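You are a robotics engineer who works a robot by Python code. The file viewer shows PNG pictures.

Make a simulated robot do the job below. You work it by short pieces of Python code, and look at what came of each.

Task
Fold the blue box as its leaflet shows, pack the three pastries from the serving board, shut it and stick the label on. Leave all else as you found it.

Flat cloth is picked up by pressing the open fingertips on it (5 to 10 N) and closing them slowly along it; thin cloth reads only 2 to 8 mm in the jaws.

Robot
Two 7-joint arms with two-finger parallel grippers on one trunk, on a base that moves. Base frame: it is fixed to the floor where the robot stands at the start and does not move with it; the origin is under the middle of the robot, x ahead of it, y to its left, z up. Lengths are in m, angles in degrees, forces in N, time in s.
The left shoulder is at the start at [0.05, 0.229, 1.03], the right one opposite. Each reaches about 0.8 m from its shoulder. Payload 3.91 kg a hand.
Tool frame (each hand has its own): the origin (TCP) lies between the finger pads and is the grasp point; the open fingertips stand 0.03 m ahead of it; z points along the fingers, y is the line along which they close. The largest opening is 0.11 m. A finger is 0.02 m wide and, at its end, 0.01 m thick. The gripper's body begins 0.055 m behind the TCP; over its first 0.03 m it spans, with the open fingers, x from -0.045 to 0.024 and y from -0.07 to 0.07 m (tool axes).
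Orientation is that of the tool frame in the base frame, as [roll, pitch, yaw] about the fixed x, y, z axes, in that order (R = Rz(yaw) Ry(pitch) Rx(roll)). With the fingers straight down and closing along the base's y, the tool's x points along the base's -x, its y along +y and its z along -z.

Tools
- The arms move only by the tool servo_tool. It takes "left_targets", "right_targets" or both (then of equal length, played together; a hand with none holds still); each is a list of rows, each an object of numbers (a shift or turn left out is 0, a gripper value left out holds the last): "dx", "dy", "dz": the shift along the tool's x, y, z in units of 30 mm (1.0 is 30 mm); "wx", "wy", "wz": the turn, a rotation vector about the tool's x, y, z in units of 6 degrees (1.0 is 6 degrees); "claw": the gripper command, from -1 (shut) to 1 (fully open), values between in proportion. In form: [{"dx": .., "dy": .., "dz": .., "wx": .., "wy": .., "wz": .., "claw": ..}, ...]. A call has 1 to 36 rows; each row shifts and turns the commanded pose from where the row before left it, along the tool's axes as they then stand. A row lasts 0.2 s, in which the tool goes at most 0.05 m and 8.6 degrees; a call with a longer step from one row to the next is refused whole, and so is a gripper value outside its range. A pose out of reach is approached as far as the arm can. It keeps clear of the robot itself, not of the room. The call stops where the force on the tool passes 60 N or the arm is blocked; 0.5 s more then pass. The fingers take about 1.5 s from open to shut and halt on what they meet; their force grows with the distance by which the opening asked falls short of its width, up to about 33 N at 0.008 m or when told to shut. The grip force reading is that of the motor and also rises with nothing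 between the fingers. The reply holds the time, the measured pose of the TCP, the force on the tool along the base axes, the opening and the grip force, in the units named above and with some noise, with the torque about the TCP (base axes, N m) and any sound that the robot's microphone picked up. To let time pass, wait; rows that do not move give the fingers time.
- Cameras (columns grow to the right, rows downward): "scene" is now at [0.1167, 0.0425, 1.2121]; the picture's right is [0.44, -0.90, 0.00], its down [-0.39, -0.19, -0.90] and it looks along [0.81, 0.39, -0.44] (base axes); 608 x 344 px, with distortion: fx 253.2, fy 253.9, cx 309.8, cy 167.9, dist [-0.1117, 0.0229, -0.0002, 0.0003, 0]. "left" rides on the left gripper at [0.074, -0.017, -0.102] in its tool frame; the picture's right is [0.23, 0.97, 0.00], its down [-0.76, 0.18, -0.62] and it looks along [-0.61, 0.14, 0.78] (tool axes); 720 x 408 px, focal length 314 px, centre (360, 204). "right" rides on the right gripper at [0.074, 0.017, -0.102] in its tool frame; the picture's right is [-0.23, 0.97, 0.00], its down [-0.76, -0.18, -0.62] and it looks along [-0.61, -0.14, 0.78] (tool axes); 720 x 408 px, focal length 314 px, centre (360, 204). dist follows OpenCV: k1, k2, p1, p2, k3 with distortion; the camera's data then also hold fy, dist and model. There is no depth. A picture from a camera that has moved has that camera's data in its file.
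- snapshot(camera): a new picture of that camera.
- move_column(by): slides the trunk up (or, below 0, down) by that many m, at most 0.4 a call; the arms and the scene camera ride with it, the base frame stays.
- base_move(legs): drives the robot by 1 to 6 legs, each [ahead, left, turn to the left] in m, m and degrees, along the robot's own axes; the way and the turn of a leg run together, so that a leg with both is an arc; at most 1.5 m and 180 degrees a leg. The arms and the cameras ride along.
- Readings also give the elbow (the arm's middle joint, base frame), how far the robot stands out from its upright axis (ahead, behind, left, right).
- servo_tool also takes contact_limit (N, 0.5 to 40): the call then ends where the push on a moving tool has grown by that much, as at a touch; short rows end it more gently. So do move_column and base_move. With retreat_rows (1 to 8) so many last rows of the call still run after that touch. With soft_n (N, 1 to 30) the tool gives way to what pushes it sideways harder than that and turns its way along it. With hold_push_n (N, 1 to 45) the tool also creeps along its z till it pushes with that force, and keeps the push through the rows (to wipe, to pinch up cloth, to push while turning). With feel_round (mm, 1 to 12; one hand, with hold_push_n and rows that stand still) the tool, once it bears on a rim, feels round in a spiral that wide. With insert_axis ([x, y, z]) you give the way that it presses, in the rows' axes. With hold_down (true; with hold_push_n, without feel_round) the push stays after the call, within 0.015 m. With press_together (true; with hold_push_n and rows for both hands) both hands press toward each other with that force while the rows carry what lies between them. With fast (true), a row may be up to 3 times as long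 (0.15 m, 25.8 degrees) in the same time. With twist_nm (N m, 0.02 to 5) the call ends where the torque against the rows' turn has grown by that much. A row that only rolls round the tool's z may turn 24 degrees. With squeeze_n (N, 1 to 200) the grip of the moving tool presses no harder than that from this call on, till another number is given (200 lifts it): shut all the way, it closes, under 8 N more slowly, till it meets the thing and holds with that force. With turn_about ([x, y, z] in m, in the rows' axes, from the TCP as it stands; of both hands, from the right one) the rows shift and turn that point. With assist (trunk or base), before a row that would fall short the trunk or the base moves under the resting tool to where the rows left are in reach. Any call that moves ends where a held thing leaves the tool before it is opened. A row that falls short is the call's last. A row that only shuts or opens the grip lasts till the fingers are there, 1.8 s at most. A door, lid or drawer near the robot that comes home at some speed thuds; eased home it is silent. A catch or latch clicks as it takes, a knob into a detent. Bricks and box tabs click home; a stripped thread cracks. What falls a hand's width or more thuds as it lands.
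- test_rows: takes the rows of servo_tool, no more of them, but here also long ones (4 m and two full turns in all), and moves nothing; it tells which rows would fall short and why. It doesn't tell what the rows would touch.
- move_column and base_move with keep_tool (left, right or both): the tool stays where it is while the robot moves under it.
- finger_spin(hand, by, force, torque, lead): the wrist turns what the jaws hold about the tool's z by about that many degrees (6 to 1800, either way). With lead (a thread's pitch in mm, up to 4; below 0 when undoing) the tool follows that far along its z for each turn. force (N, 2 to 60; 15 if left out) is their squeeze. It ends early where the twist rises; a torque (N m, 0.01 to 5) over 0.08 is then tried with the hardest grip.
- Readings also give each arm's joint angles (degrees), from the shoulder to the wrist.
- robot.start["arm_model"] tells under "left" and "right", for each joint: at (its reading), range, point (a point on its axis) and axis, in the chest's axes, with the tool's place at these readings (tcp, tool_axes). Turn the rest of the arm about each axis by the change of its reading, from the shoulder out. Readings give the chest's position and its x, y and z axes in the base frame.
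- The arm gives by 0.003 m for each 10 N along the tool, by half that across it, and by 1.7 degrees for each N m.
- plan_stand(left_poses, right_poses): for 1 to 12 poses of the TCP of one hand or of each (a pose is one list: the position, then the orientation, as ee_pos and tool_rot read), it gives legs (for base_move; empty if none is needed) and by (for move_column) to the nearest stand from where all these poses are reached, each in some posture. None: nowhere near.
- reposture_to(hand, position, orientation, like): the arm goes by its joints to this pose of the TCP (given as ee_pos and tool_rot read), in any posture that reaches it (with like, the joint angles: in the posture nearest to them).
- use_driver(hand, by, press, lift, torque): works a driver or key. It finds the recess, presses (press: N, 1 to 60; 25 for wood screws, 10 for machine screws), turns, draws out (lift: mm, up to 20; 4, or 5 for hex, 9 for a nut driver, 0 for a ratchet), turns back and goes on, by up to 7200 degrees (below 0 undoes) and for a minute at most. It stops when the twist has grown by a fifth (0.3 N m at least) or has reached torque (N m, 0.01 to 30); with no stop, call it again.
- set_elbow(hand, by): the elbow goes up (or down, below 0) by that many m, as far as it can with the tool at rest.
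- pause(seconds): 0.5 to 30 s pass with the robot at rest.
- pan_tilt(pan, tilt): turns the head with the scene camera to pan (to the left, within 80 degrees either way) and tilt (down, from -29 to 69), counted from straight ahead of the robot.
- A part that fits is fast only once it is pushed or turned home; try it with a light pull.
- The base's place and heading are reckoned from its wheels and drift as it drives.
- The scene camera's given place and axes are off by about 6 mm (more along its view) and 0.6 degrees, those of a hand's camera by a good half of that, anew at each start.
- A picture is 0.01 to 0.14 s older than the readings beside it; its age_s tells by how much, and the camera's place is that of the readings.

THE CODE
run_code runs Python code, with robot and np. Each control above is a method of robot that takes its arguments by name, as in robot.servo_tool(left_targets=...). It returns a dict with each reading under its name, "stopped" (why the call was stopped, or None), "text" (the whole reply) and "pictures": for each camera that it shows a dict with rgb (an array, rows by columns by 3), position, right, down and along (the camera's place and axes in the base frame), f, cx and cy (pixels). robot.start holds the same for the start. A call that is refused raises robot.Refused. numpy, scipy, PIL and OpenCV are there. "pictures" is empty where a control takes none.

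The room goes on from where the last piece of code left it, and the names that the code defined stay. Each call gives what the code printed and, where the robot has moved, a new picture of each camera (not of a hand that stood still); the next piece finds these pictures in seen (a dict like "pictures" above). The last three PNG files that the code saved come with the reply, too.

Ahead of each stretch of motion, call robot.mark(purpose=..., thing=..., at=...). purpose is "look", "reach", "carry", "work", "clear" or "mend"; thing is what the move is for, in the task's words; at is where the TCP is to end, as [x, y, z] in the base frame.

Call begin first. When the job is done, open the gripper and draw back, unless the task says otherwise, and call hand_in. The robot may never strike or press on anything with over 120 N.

Request:
begin()

```text
The code runs in /workdir/runs/start0.
clock: 0.0
left_ee_pos: [0.3063, 0.3787, 0.9093]
left_tool_rot: [-179.9, 0.1, -180.0]
left_ft_force: [1.0, -0.5, -0.3]
left_torque: [0.02, 0.02, 0.02]
left_width: 0.1102
left_grasp_force: 0.1
left_joint angles: [-6.5, 85.3, 23.9, 127.7, 97.1, -106.6, 37.4]
left_elbow: [0.0661, 0.541, 1.0113]
right_ee_pos: [0.4148, -0.0383, 0.992]
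right_tool_rot: [-180.0, 0.0, 180.0]
right_ft_force: [-0.9, 0.1, 0.2]
right_torque: [0.0, 0.02, -0.02]
right_width: 0.1101
right_grasp_force: 0.0
right_joint angles: [122.9, 20.0, -102.7, 95.7, -59.5, 86.9, -108.6]
right_elbow: [0.3019, -0.3143, 1.1842]
trunk travel left (down, up): [-0.25, 0.253]
robot x, y, heading: [-0.0031, 0.0001, -0.1]
stands out: [0.46, 0.295, 0.603, 0.378]
chest position: [-0.0003, -0.0012, 1.029]
chest axes: [[1.0, 0.0, 0.0], [0.0, 1.0, 0.0], [0.0, 0.0, 1.0]]
head pan, tilt: [25.9, 25.8]
at 0 s; pictures: scene, right, left
```

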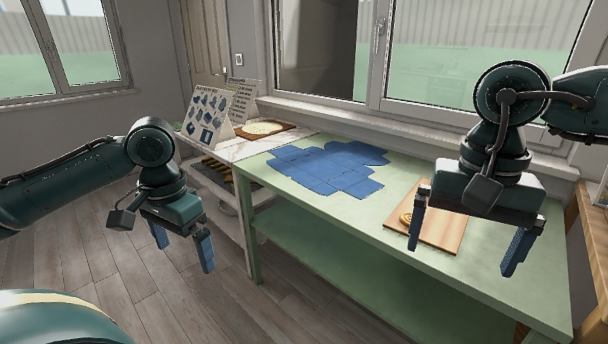

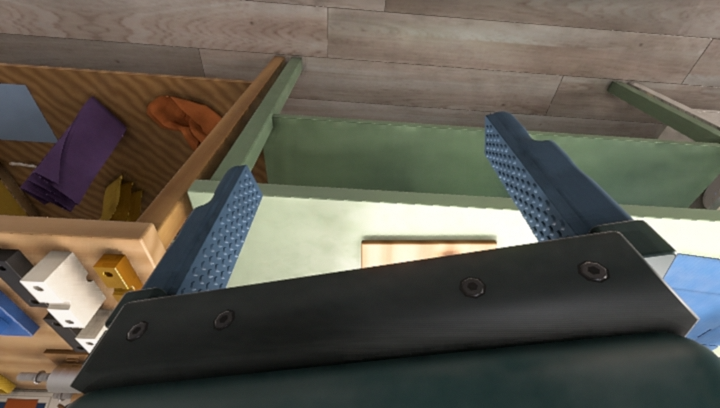

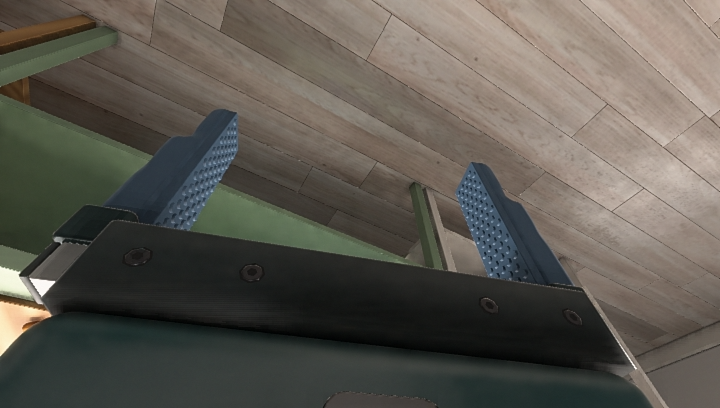

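```python
from PIL import Image
import cv2, json
print(robot.start.keys())
for k,v in robot.start.items():
    if k not in('pictures','text'): print(k,v)
p=robot.start['pictures']['scene']
print({k:v for k,v in p.items() if k!='rgb'})
im=Image.fromarray(p['rgb'])
im.crop((160,60,480,260)).resize((1600,1000),Image.LANCZOS).save('a.png')
print([m for m in dir(robot) if not m.startswith('_')])
```

```text
dict_keys(['stopped', 'text', 'clock', 'left_ee_pos', 'left_tool_rot', 'left_ft_force', 'left_torque', 'left_width', 'left_grasp_force', 'left_joint angles', 'left_elbow', 'right_ee_pos', 'right_tool_rot', 'right_ft_force', 'right_torque', 'right_width', 'right_grasp_force', 'right_joint angles', 'right_elbow', 'trunk travel left (down, up)', 'robot x, y, heading', 'stands out', 'chest position', 'chest axes', 'head pan, tilt', 'pictures', 'arm_model'])
stopped None
clock 0.0
left_ee_pos [0.3063, 0.3787, 0.9093]
left_tool_rot [-179.9, 0.1, -180.0]
left_ft_force [1.0, -0.5, -0.3]
left_torque [0.02, 0.02, 0.02]
left_width 0.1102
left_grasp_force 0.1
left_joint angles [-6.5, 85.3, 23.9, 127.7, 97.1, -106.6, 37.4]
left_elbow [0.0661, 0.541, 1.0113]
right_ee_pos [0.4148, -0.0383, 0.992]
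right_tool_rot [-180.0, 0.0, 180.0]
right_ft_force [-0.9, 0.1, 0.2]
right_torque [0.0, 0.02, -0.02]
right_width 0.1101
right_grasp_force 0.0
right_joint angles [122.9, 20.0, -102.7, 95.7, -59.5, 86.9, -108.6]
right_elbow [0.3019, -0.3143, 1.1842]
trunk travel left (down, up) [-0.25, 0.253]
robot x, y, heading [-0.0031, 0.0001, -0.1]
stands out [0.46, 0.295, 0.603, 0.378]
chest position [-0.0003, -0.0012, 1.029]
chest axes [[1.0, 0.0, 0.0], [0.0, 1.0, 0.0], [0.0, 0.0, 1.0]]
head pan, tilt [25.9, 25.8]
arm_model {'left': {'at': [-6.45, 85.3, 23.87, 127.69, 97.06, -106.58, 37.44], 'range': [[-66.0, 170.0], [-23.0, 147.0], [-147.0, 147.0], [2.0, 144.0], [-164.0, 164.0], [-115.0, 115.0], [-172.0, 172.0]], 'point': [[0.05, 0.1646, 0.0], [0.05, 0.229, 0.0], [0.0491, 0.3217, -0.0076], [0.0662, 0.5386, -0.0193], [0.1508, 0.4988, 0.0105], [0.3059, 0.3799, 0.0687], [0.3059, 0.3799, 0.0137]], 'axis': [[0.0, -1.0, 0.0], [0.9937, 0.0, -0.1124], [0.0092, -0.9966, 0.0814], [0.2996, -0.0749, -0.9511], [-0.7606, 0.5831, -0.2855], [-0.6085, -0.7936, 0.0001], [0.0, 0.0002, 1.0]], 'slides': [False, False, False, False, False, False, False], 'tcp': [0.3059, 0.3798, -0.1213], 'tool_axes': [[-1.0, 0.0007, -0.0001], [0.0007, 1.0, -0.0002], [0.0, -0.0002, -1.0]]}, 'right': {'at': [122.87, 20.02, -102.71, 95.73, -59.53, 86.87, -108.6], 'range': [[-66.0, 170.0], [-23.0, 147.0], [-147.0, 147.0], [2.0, 144.0], [-164.0, 164.0], [-115.0, 115.0], [-172.0, 172.0]], 'point': [[0.05, -0.1646, 0.0], [0.05, -0.229, 0.0], [0.1234, -0.2608, 0.0474], [0.3026, -0.3168, 0.158], [0.3498, -0.231, 0.1629], [0.4149, -0.038, 0.1518], [0.4149, -0.038, 0.0968]], 'axis': [[0.0, -1.0, 0.0], [0.5427, 0.0, -0.8399], [0.7891, -0.3424, 0.5099], [-0.4662, 0.2067, 0.8602], [0.3191, 0.9462, -0.0544], [-0.9476, 0.3196, -0.0008],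 [0.0008, -0.0001, -1.0]], 'slides': [False, False, False, False, False, False, False], 'tcp': [0.415, -0.038, -0.0382], 'tool_axes': [[-1.0, 0.0006, -0.0008], [0.0006, 1.0, -0.0001], [0.0008, -0.0001, -1.0]]}}
{'position': array([0.1167, 0.0425, 1.2121]), 'right': array([ 0.437 , -0.8994,  0.    ]), 'down': array([-0.3913, -0.1902, -0.9004]), 'along': array([ 0.8098,  0.3935, -0.4351]), 'f': 253.2, 'cx': 309.8, 'cy': 167.9, 'fy': 253.9, 'dist': array([-0.1117,  0.0229, -0.0002,  0.0003,  0.    ]), 'model': 'radial', 'age_s': 0.051}
['Refused', 'start']
at 0 s; pictures: a.png
```

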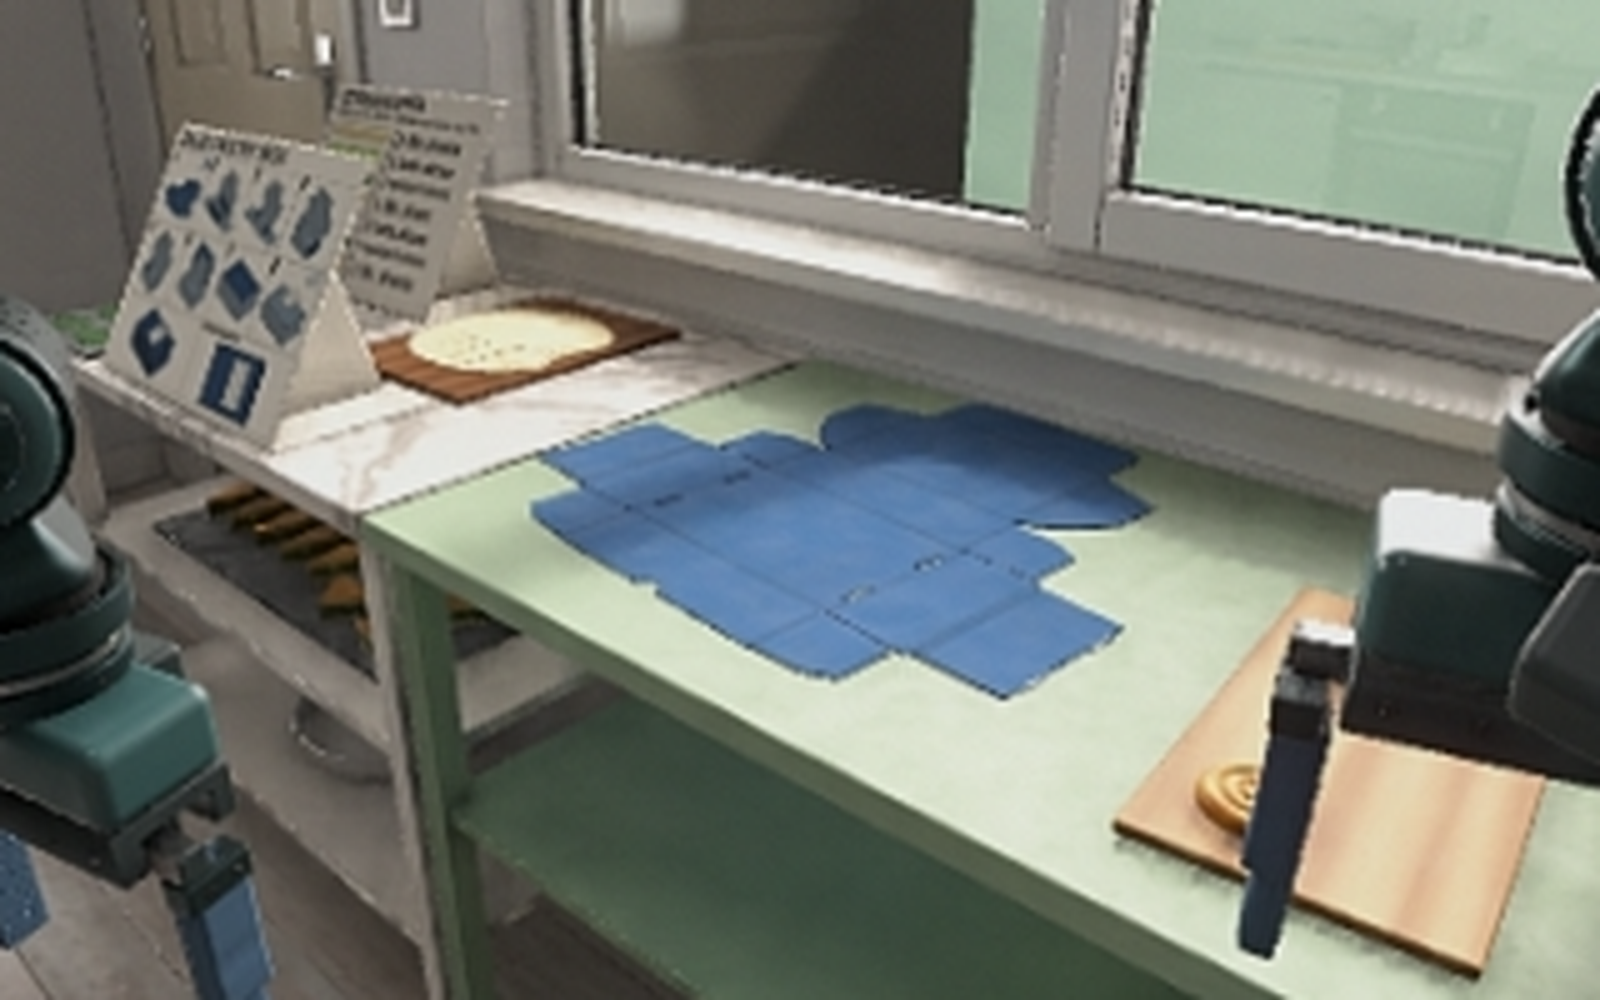

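```python
from scipy.spatial.transform import Rotation as Rot
np.set_printoptions(precision=4,suppress=True,linewidth=150)
def ray(p,u,v):
    if 'dist' in p:
        K=np.array([[p['f'],0,p['cx']],[0,p.get('fy',p['f']),p['cy']],[0,0,1]])
        x,y=cv2.undistortPointsIter(np.array([[[u,v]]],float),K,np.array(p['dist'],float),None,None,(3,50,1e-9))[0,0]
    else:
        x,y=(u-p['cx'])/p['f'],(v-p['cy'])/p['f']
    d=np.array(p['along'])+x*np.array(p['right'])+y*np.array(p['down'])
    return np.array(p['position']),d/np.linalg.norm(d)
def onz(p,u,v,z):
    o,d=ray(p,u,v); return o+d*(z-o[2])/d[2]
def tri(*obs):
    A=np.zeros((3,3));b=np.zeros(3);L=[]
    for p,u,v in obs:
        o,d=ray(p,u,v);M=np.eye(3)-np.outer(d,d);A+=M;b+=M@o;L.append((M,o))
    X=np.linalg.solve(A,b)
    return X,[float(np.linalg.norm(M@(X-o))) for M,o in L]
def proj(p,X):
    X=np.atleast_2d(np.array(X,float))-np.array(p['position'])
    x=X@p['right']/(X@p['along']);y=X@p['down']/(X@p['along'])
    if 'dist' in p:
        k1,k2,p1,p2,k3=p['dist'];r2=x*x+y*y;k=1+k1*r2+k2*r2**2+k3*r2**3
        x,y=x*k+2*p1*x*y+p2*(r2+2*x*x),y*k+p1*(r2+2*y*y)+2*p2*x*y
    return np.stack([p['cx']+p['f']*x,p['cy']+p.get('fy',p['f'])*y],1)
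def crop(p,box,name,s=5):
    im=Image.fromarray(p['rgb']).crop(box); im=im.resize((im.width*s,im.height*s),Image.LANCZOS); im.save(name)
S0=robot.start['pictures']
sc=S0['scene'];rc=S0['right']
print(tri((sc,383,225),(rc,496,240)))
print(tri((sc,456,255),(rc,362,240)))
for z in (0.72,0.75,0.78):
    print(z,[onz(sc,160+u/5,60+v/5,z) for u,v in [(365,517),(800,362),(1000,697),(540,456),(830,680),(970,403),(270,450),(105,365)]])
crop(sc,(165,70,275,160),'a.png',12)
```

```text
(array([0.7243, 0.1039, 0.7527]), [0.0006820641285291778, 0.0006820641285290818])
(array([ 0.6662, -0.0908,  0.7639]), [0.0028612722017209843, 0.0028612722017208746])
0.72 [array([0.9187, 0.8325, 0.72  ]), array([1.5221, 0.6539, 0.72  ]), array([0.879 , 0.2136, 0.72  ]), array([1.1165, 0.7696, 0.72  ]), array([0.8475, 0.3321, 0.72  ]), array([1.4694, 0.4159, 0.72  ]), array([1.006 , 1.0428, 0.72  ]), array([1.1345, 1.4719, 0.72  ])]
0.75 [array([0.8698, 0.7843, 0.75  ]), array([1.4364, 0.6167, 0.75  ]), array([0.8325, 0.2032, 0.75  ]), array([1.0555, 0.7253, 0.75  ]), array([0.803 , 0.3144, 0.75  ]), array([1.3869, 0.3931, 0.75  ]), array([0.9518, 0.9818, 0.75  ]), array([1.0725, 1.3847, 0.75  ])]
0.78 [array([0.8209, 0.7362, 0.78  ]), array([1.3508, 0.5794, 0.78  ]), array([0.7861, 0.1927, 0.78  ]), array([0.9946, 0.681 , 0.78  ]), array([0.7584, 0.2968, 0.78  ]), array([1.3045, 0.3703, 0.78  ]), array([0.8976, 0.9209, 0.78  ]), array([1.0104, 1.2976, 0.78  ])]
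at 0 s; pictures: a.png
```

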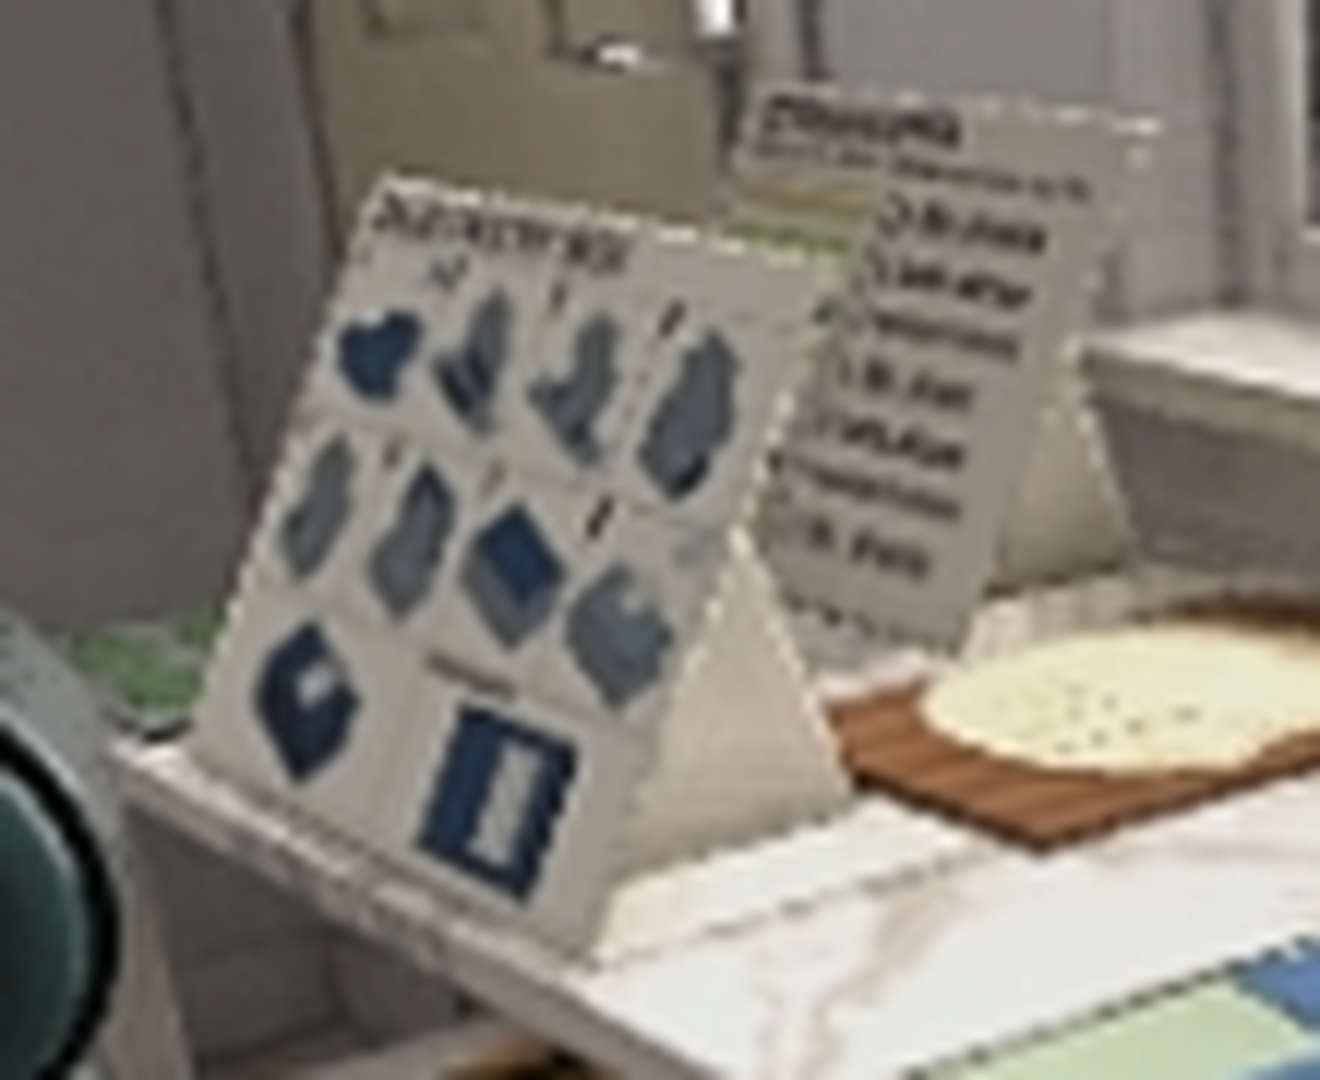

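```python
z=0.745
E=[onz(sc,160+u/5,60+v/5,z) for u,v in [(365,517),(700,695),(1000,853),(1280,998)]]
print(np.array(E))
E=np.array(E); d=E[0]-E[-1]; print(np.degrees(np.arctan2(d[1],d[0]))-90)
print([onz(rc,u,v,z) for u,v in [(190,192),(400,200),(700,218)]])
print(onz(sc,570,330,z),onz(sc,565,205,z))
crop(sc,(360,120,608,344),'a.png',5)
```

```text
[[0.8779 0.7924 0.745 ]
 [0.7544 0.3893 0.745 ]
 [0.6827 0.1598 0.745 ]
 [0.633  0.0013 0.745 ]]
-17.202143370757895
[array([ 0.5388, -0.307 ,  0.745 ]), array([ 0.6189, -0.0279,  0.745 ]), array([0.7538, 0.3977, 0.745 ])]
[ 0.5592 -0.3017  0.745 ] [ 1.1095 -0.4794  0.745 ]
at 0 s; pictures: a.png
```

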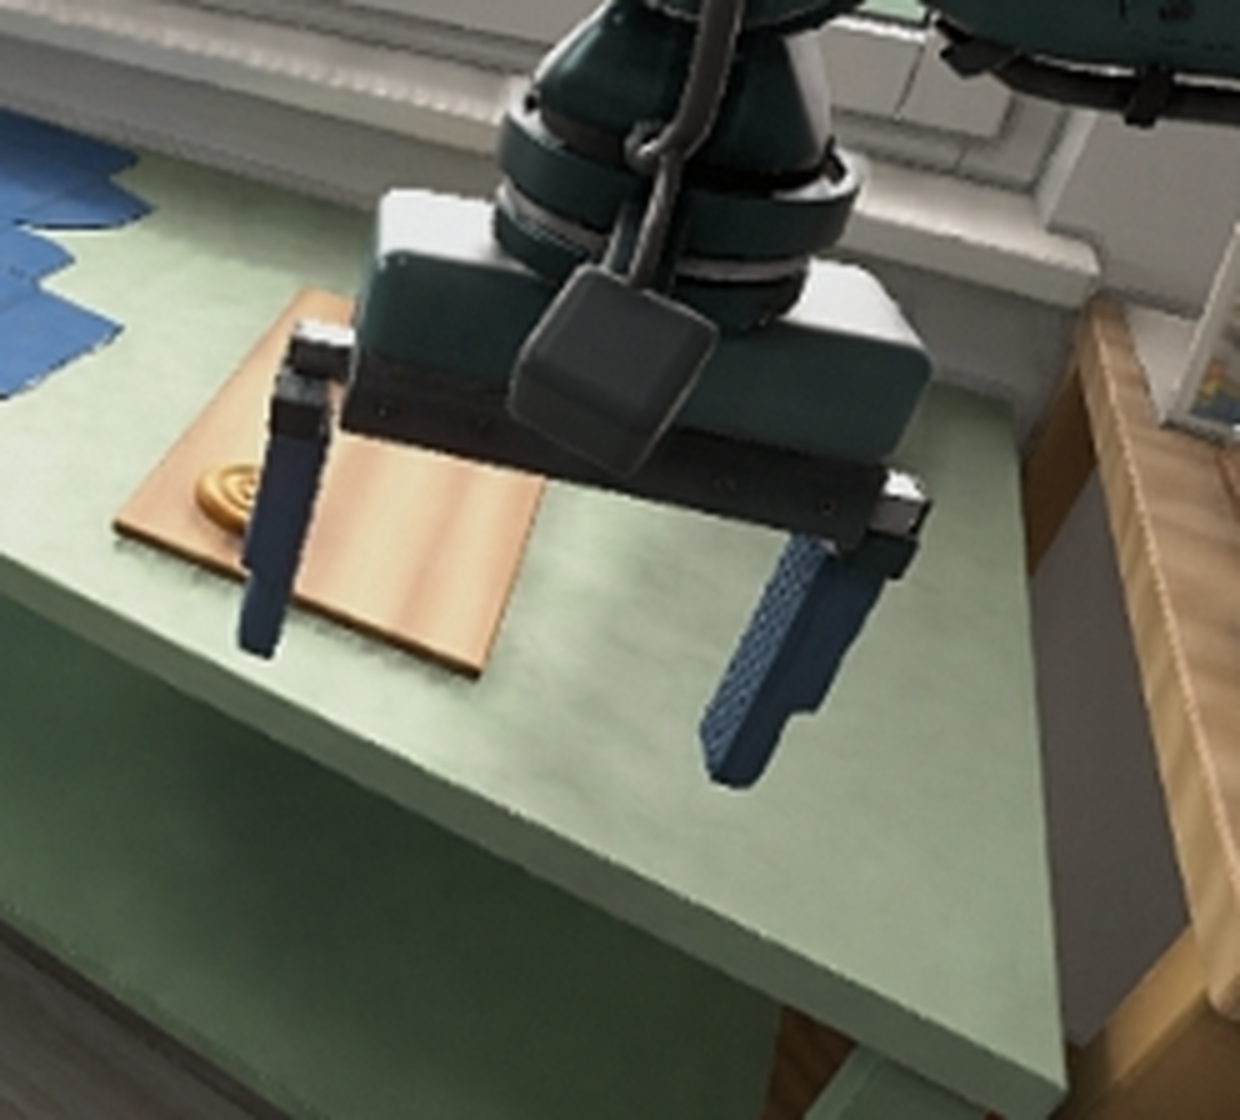

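```python
TH=np.radians(-17.2)
U=np.array([np.cos(TH),np.sin(TH),0]);V=np.array([-np.sin(TH),np.cos(TH),0]);Z=np.array([0,0,1.])
def leg_to(cur,x,y,h):
    th=np.radians(h-cur[2]); a=np.radians(cur[2])+th/2
    d=np.array([x-cur[0],y-cur[1]]); s=np.sinc(th/2/np.pi)
    return [float((d[0]*np.cos(a)+d[1]*np.sin(a))/s),float((-d[0]*np.sin(a)+d[1]*np.cos(a))/s),float(np.degrees(th))]
g=0.15*U+1.17*V
leg=leg_to(robot.start['robot x, y, heading'],g[0],g[1],-17.2);print(leg)
robot.mark(purpose='look',thing='leaflet',at=[float(x) for x in (g+0.306*U+0.379*V+0.909*Z)])
r=robot.base_move(legs=[leg]);print(r['text'])
```

```text
[0.32657017943902034, 1.1392873358031907, -17.099999999999998]
clock: 10.3
left_ee_pos: [0.9038, 1.3344, 0.9092]
left_tool_rot: [-179.9, 0.0, 161.6]
left_ft_force: [0.1, 0.1, -0.8]
left_torque: [-0.01, 0.0, -0.01]
left_width: 0.1102
left_grasp_force: 0.0
left_joint angles: [-6.5, 85.3, 23.9, 127.7, 97.1, -106.6, 37.4]
left_elbow: [0.7281, 1.5615, 1.0126]
right_ee_pos: [0.8773, 0.9032, 0.9916]
right_tool_rot: [-180.0, 0.1, 161.7]
right_ft_force: [0.0, 0.3, -0.5]
right_torque: [-0.01, 0.02, 0.01]
right_width: 0.1101
right_grasp_force: 0.0
right_joint angles: [122.9, 20.0, -102.7, 95.7, -59.5, 86.9, -108.6]
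right_elbow: [0.6824, 0.6755, 1.1855]
trunk travel left (down, up): [-0.25, 0.253]
robot x, y, heading: [0.4926, 1.07, -18.2]
stands out: [0.46, 0.295, 0.603, 0.378]
chest position: [0.4941, 1.07, 1.0312]
chest axes: [[0.9493, -0.3143, -0.0006], [0.3143, 0.9493, -0.0004], [0.0007, 0.0002, 1.0]]
head pan, tilt: [25.9, 25.8]
at 10 s; pictures: scene, right, left
```

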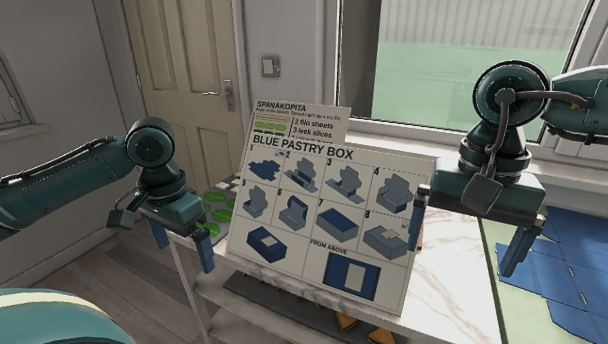

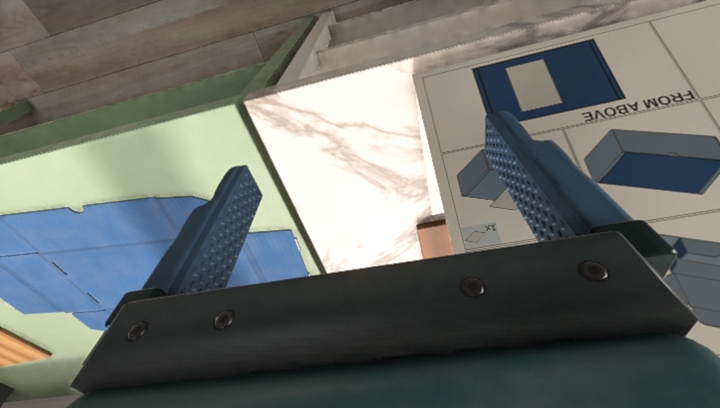

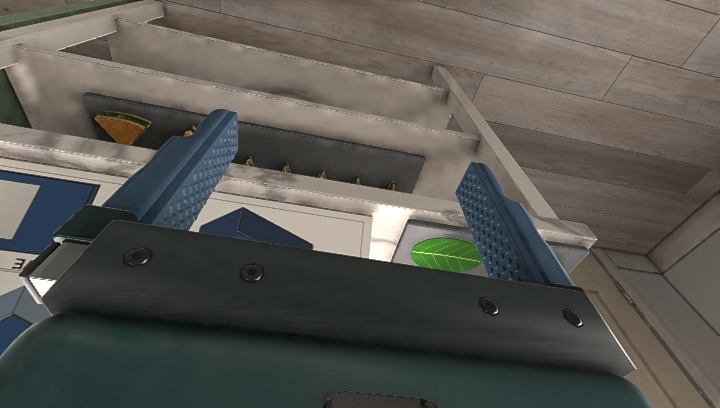

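```python
S1=dict(seen)
def snap(c):
    r=robot.snapshot(camera=c); return r['pictures'][c]
def avg(c,n=6):
    ps=[snap(c) for i in range(n)]
    p=dict(ps[-1]); p['rgb']=np.mean([q['rgb'].astype(float) for q in ps],0).round().astype(np.uint8); return p
L1=avg('scene',6)
crop(L1,(225,130,440,240),'a.png',8)
crop(L1,(220,210,440,320),'b.png',8)
im=Image.fromarray(seen['right']['rgb']).rotate(180).crop((0,100,330,408)).resize((1320,1232),Image.LANCZOS);im.save('c.png')
```

```text
at 10 s; pictures: a.png, b.png, c.png
```

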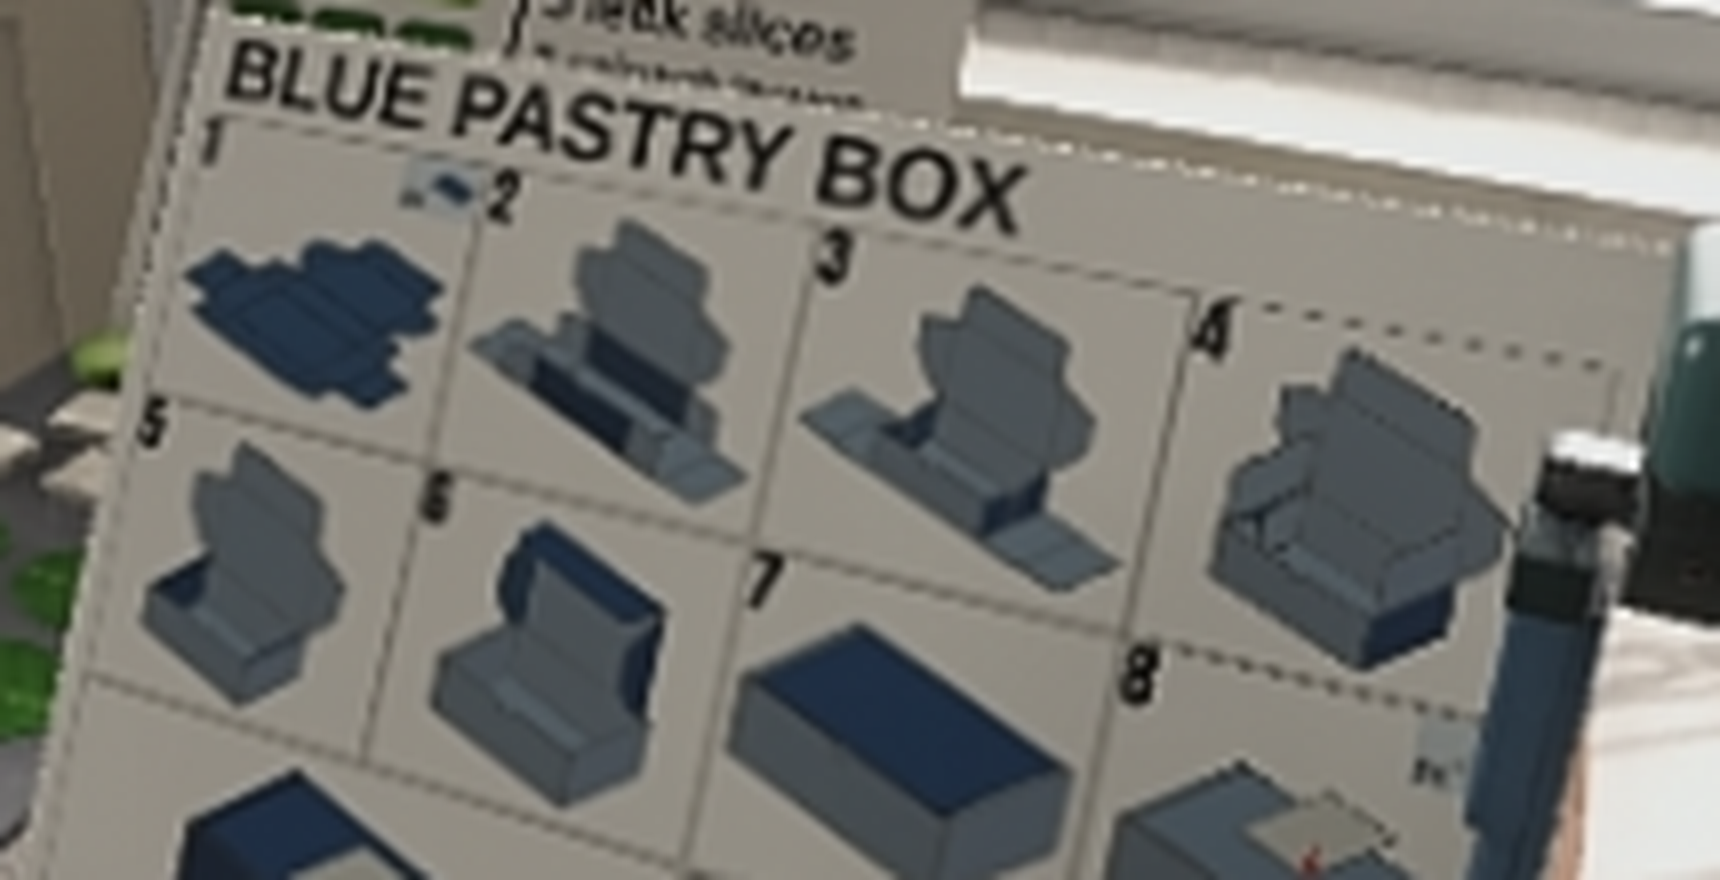

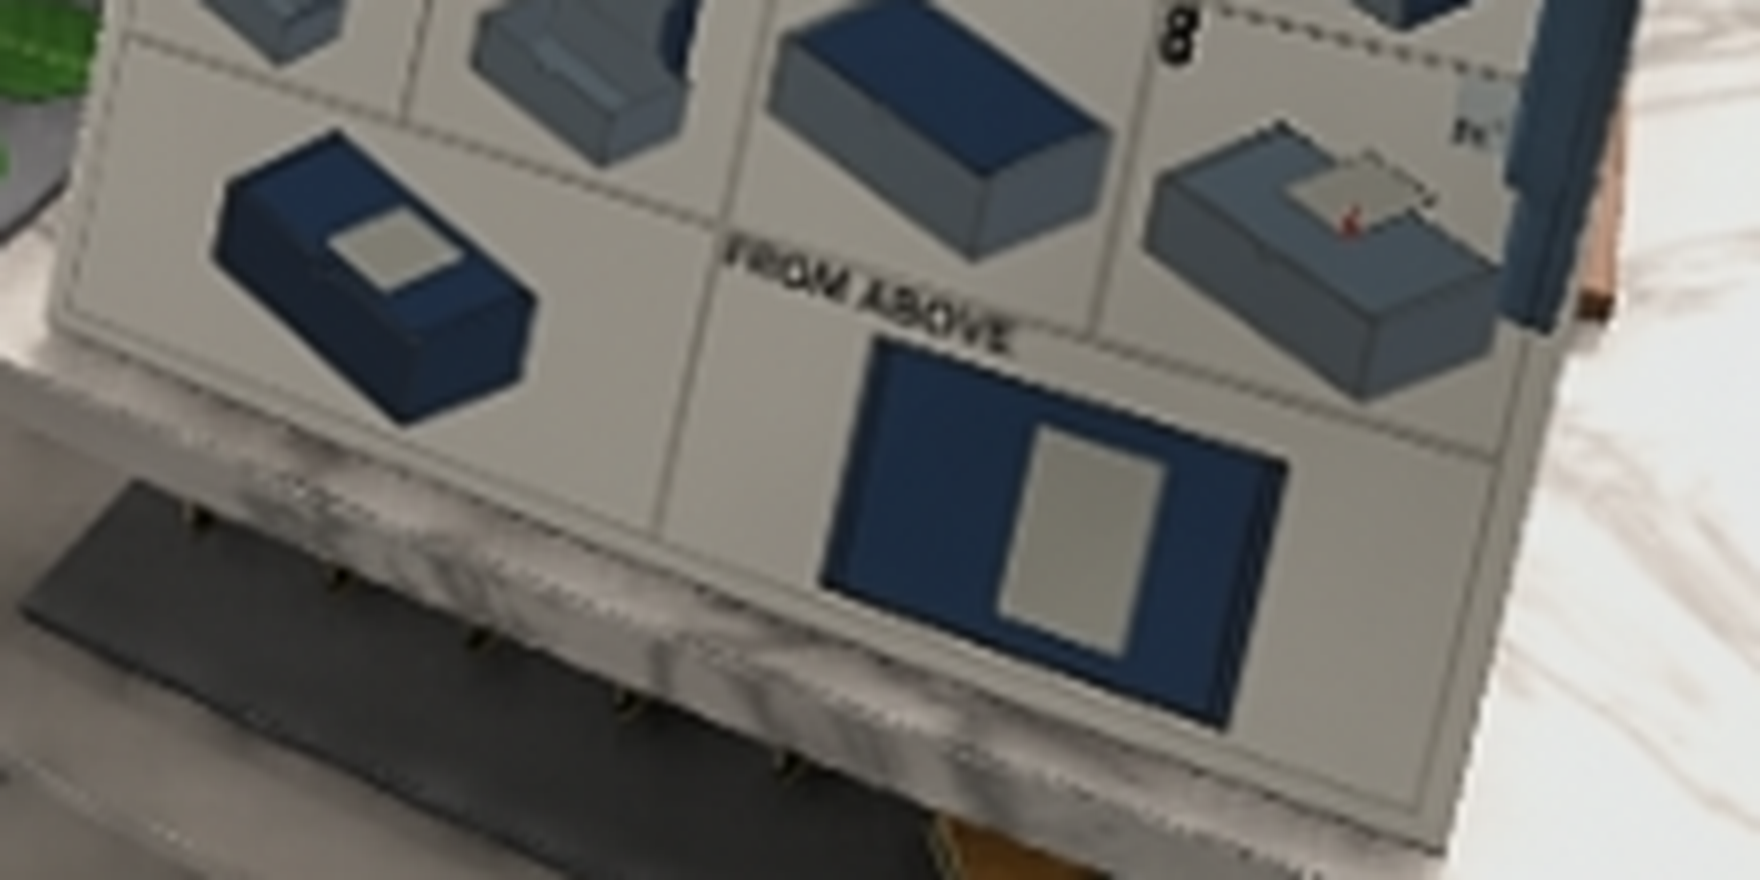

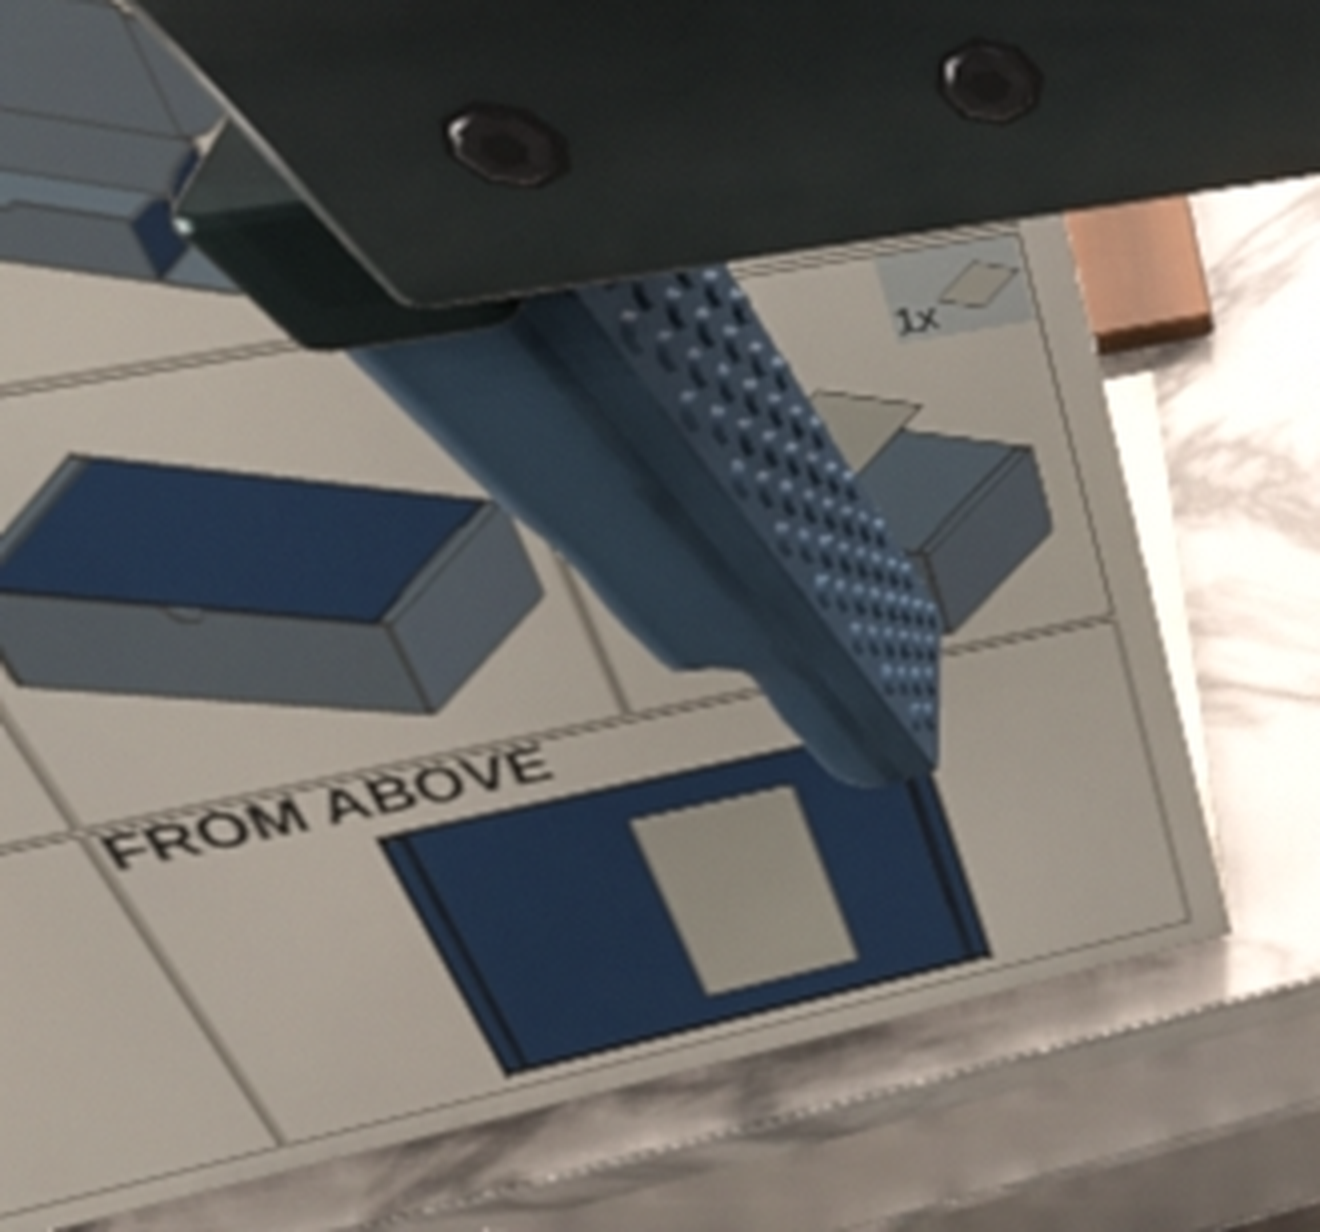

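```python
def nrm(p,pts):
    out=[]
    for u,v in pts:
        o,d=ray(p,u,v); out.append([d@p['right']/(d@p['along']),d@p['down']/(d@p['along'])])
    return np.array(out,np.float32)
f=lambda L:[(220+(u+.5)/8-.5,210+(v+.5)/8-.5) for u,v in L]
B=nrm(L1,f([(875,337),(1290,462),(1227,732),(820,582)]));Lb=nrm(L1,f([(1037,425),(1166,464),(1122,660),(997,612)]))
H=cv2.getPerspectiveTransform(B,np.float32([[0,0],[1,0],[1,1],[0,1]]))
print(cv2.perspectiveTransform(Lb[None],H))
# rectify whole leaflet
C=nrm(L1,[(225+200/8,130+22/8),(225+1690/8,130+240/8),(220+1445/8,210+857/8),(220+48/8,210+325/8)])
W_,H_=1680,1250
Hh=cv2.getPerspectiveTransform(np.float32([[0,0],[W_,0],[W_,H_],[0,H_]]),C)
gx,gy=np.meshgrid(np.arange(W_),np.arange(H_))
n=cv2.perspectiveTransform(np.stack([gx,gy],-1).reshape(1,-1,2).astype(np.float32),Hh)[0]
X=L1['position']+L1['along']+n[:,:1]*L1['right']+n[:,1:]*L1['down']
uv=proj(L1,X).reshape(H_,W_,2).astype(np.float32)
o=cv2.remap(L1['rgb'],uv[...,0],uv[...,1],cv2.INTER_LANCZOS4)
Image.fromarray(np.clip(o*1.5,0,255).astype(np.uint8)).save('a.png')
```

```text
[[[0.4338 0.1397]
  [0.74   0.1364]
  [0.7427 0.8793]
  [0.4398 0.8679]]]
at 10 s; pictures: a.png
```

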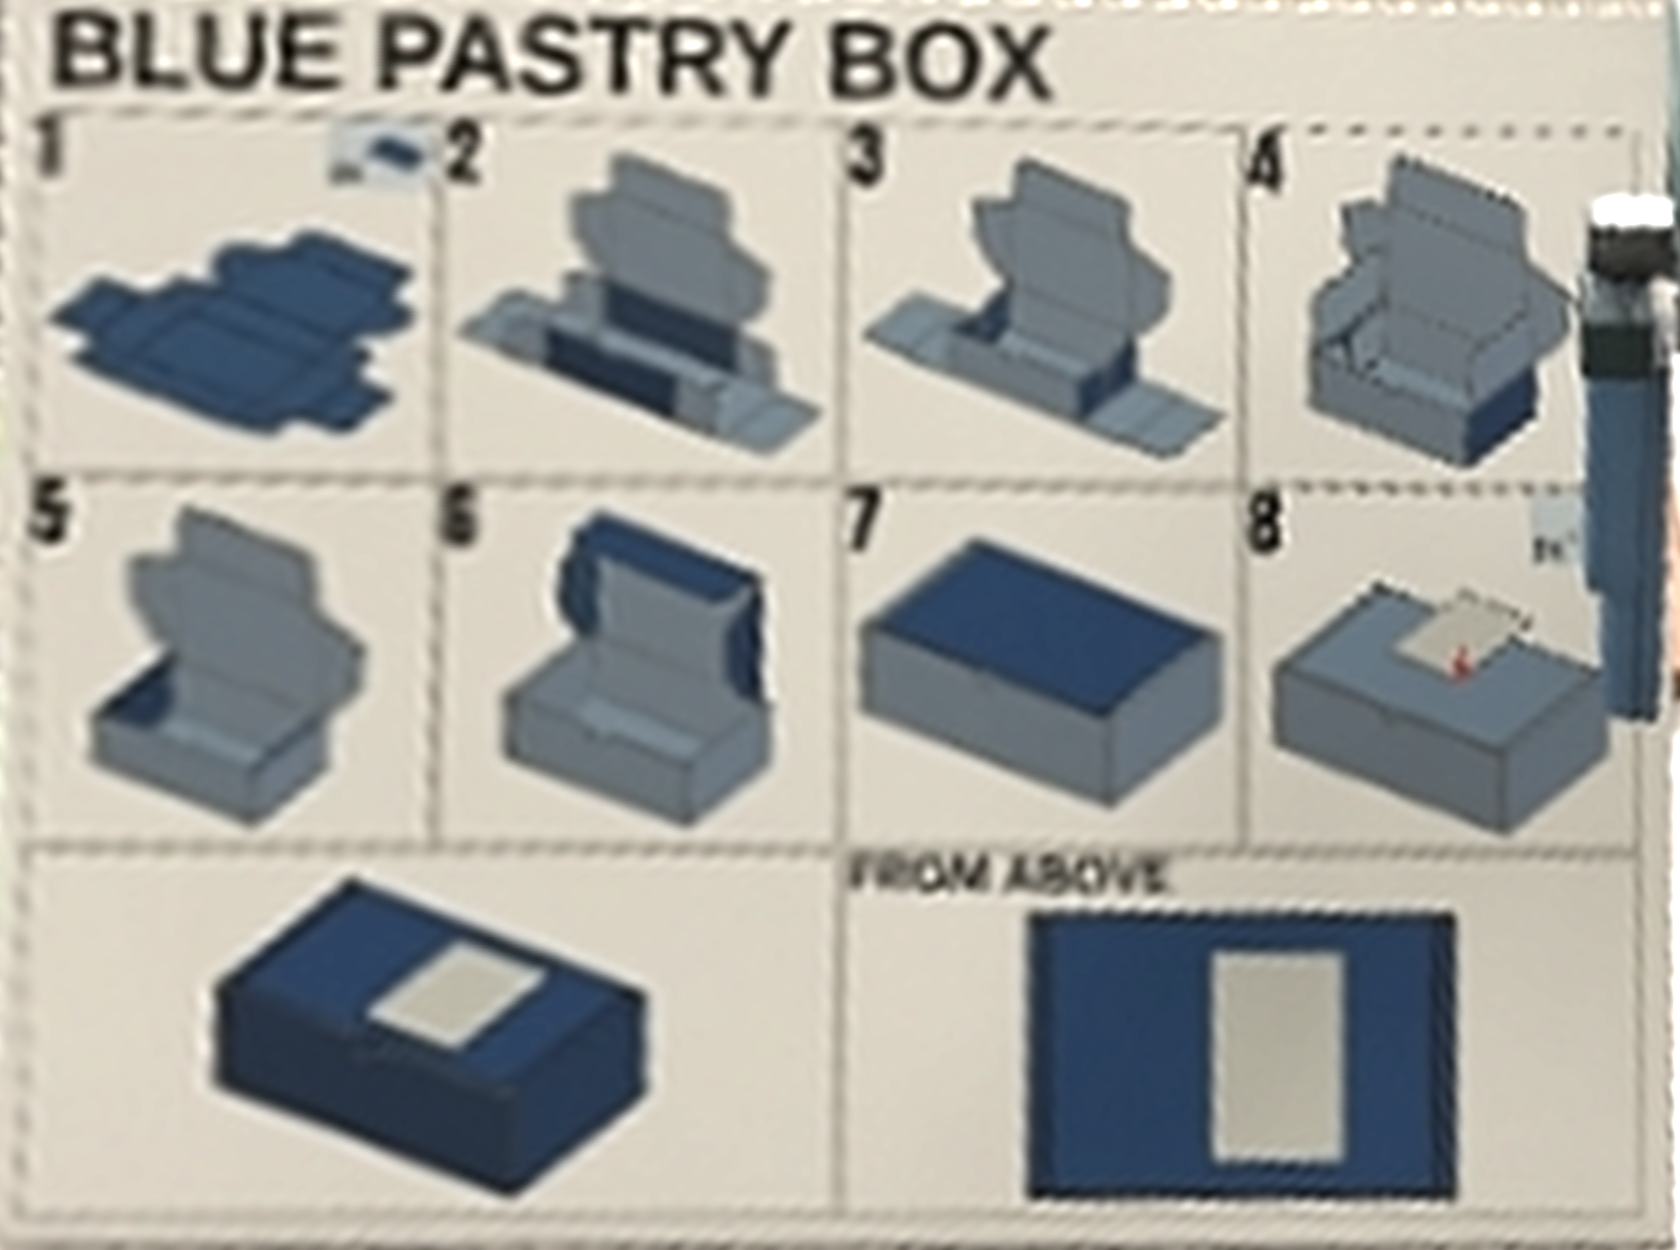

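```python
def uvz(X): X=np.array(X); return np.array([X@U,X@V,X[2]])
for n,(u,v) in dict(FL=(628,510),FR=(826,610),BR=(965,550),BL=(765,465),frontR=(752,645),earFR=(835,680),inR1=(1002,697),inR2=(1123,628),inL1=(540,456),tuckR=(1140,457),tuckL=(970,403),dustR=(1155,512),lidhR=(1020,523),lidtR=(1108,478)).items():
    print(n,uvz(onz(sc,160+u/5,60+v/5,0.745)))
def topview(p,u0,u1,v0,v1,z,ppm=2000,grid=0.05,name=None,gain=1.0):
    us=np.arange(u1,u0,-1/ppm);vs=np.arange(v1,v0,-1/ppm)
    vv,uu=np.meshgrid(vs,us)
    X=uu[...,None]*U+vv[...,None]*V+z*Z
    uv=proj(p,X.reshape(-1,3)).reshape(*uu.shape,2).astype(np.float32)
    o=cv2.remap(p['rgb'],uv[...,0],uv[...,1],cv2.INTER_CUBIC)
    o=np.clip(o*gain,0,255).astype(np.uint8).copy()
    if grid:
        for a in np.arange(np.ceil(u0/grid)*grid,u1,grid):
            y=int(round((u1-a)*ppm)); cv2.line(o,(0,y),(12,y),(255,0,0),1); cv2.putText(o,'%.2f'%a,(14,y+4),0,0.45,(255,0,0),1)
            for b in np.arange(np.ceil(v0/grid)*grid,v1,grid):
                x=int(round((v1-b)*ppm)); cv2.circle(o,(x,y),1,(255,0,0),-1)
        for b in np.arange(np.ceil(v0/grid)*grid,v1,grid):
            x=int(round((v1-b)*ppm)); cv2.line(o,(x,0),(x,12),(255,0,0),1); cv2.putText(o,'%.2f'%b,(x-16,26),0,0.45,(255,0,0),1)
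    if name: Image.fromarray(o).save(name)
    return o
topview(sc,0.55,1.3,-0.2,1.1,0.745,1200,name='a.png');
topview(S1['right'],0.55,1.1,0.3,1.1,0.745,1500,name='b.png');
```

```text
FL [0.7747 0.8557 0.745 ]
FR [0.7548 0.6089 0.745 ]
BR [0.9132 0.5901 0.745 ]
BL [0.9354 0.8371 0.745 ]
frontR [0.6782 0.6145 0.745 ]
earFR [0.6827 0.5403 0.745 ]
inR1 [0.743  0.4432 0.745 ]
inR2 [0.8848 0.428  0.745 ]
inL1 [0.8014 1.015  0.745 ]
tuckR [1.2065 0.5808 0.745 ]
tuckL [1.2207 0.7933 0.745 ]
dustR [1.095  0.5082 0.745 ]
lidhR [0.9908 0.5851 0.745 ]
lidtR [1.1359 0.578  0.745 ]
at 10 s; pictures: a.png, b.png
```

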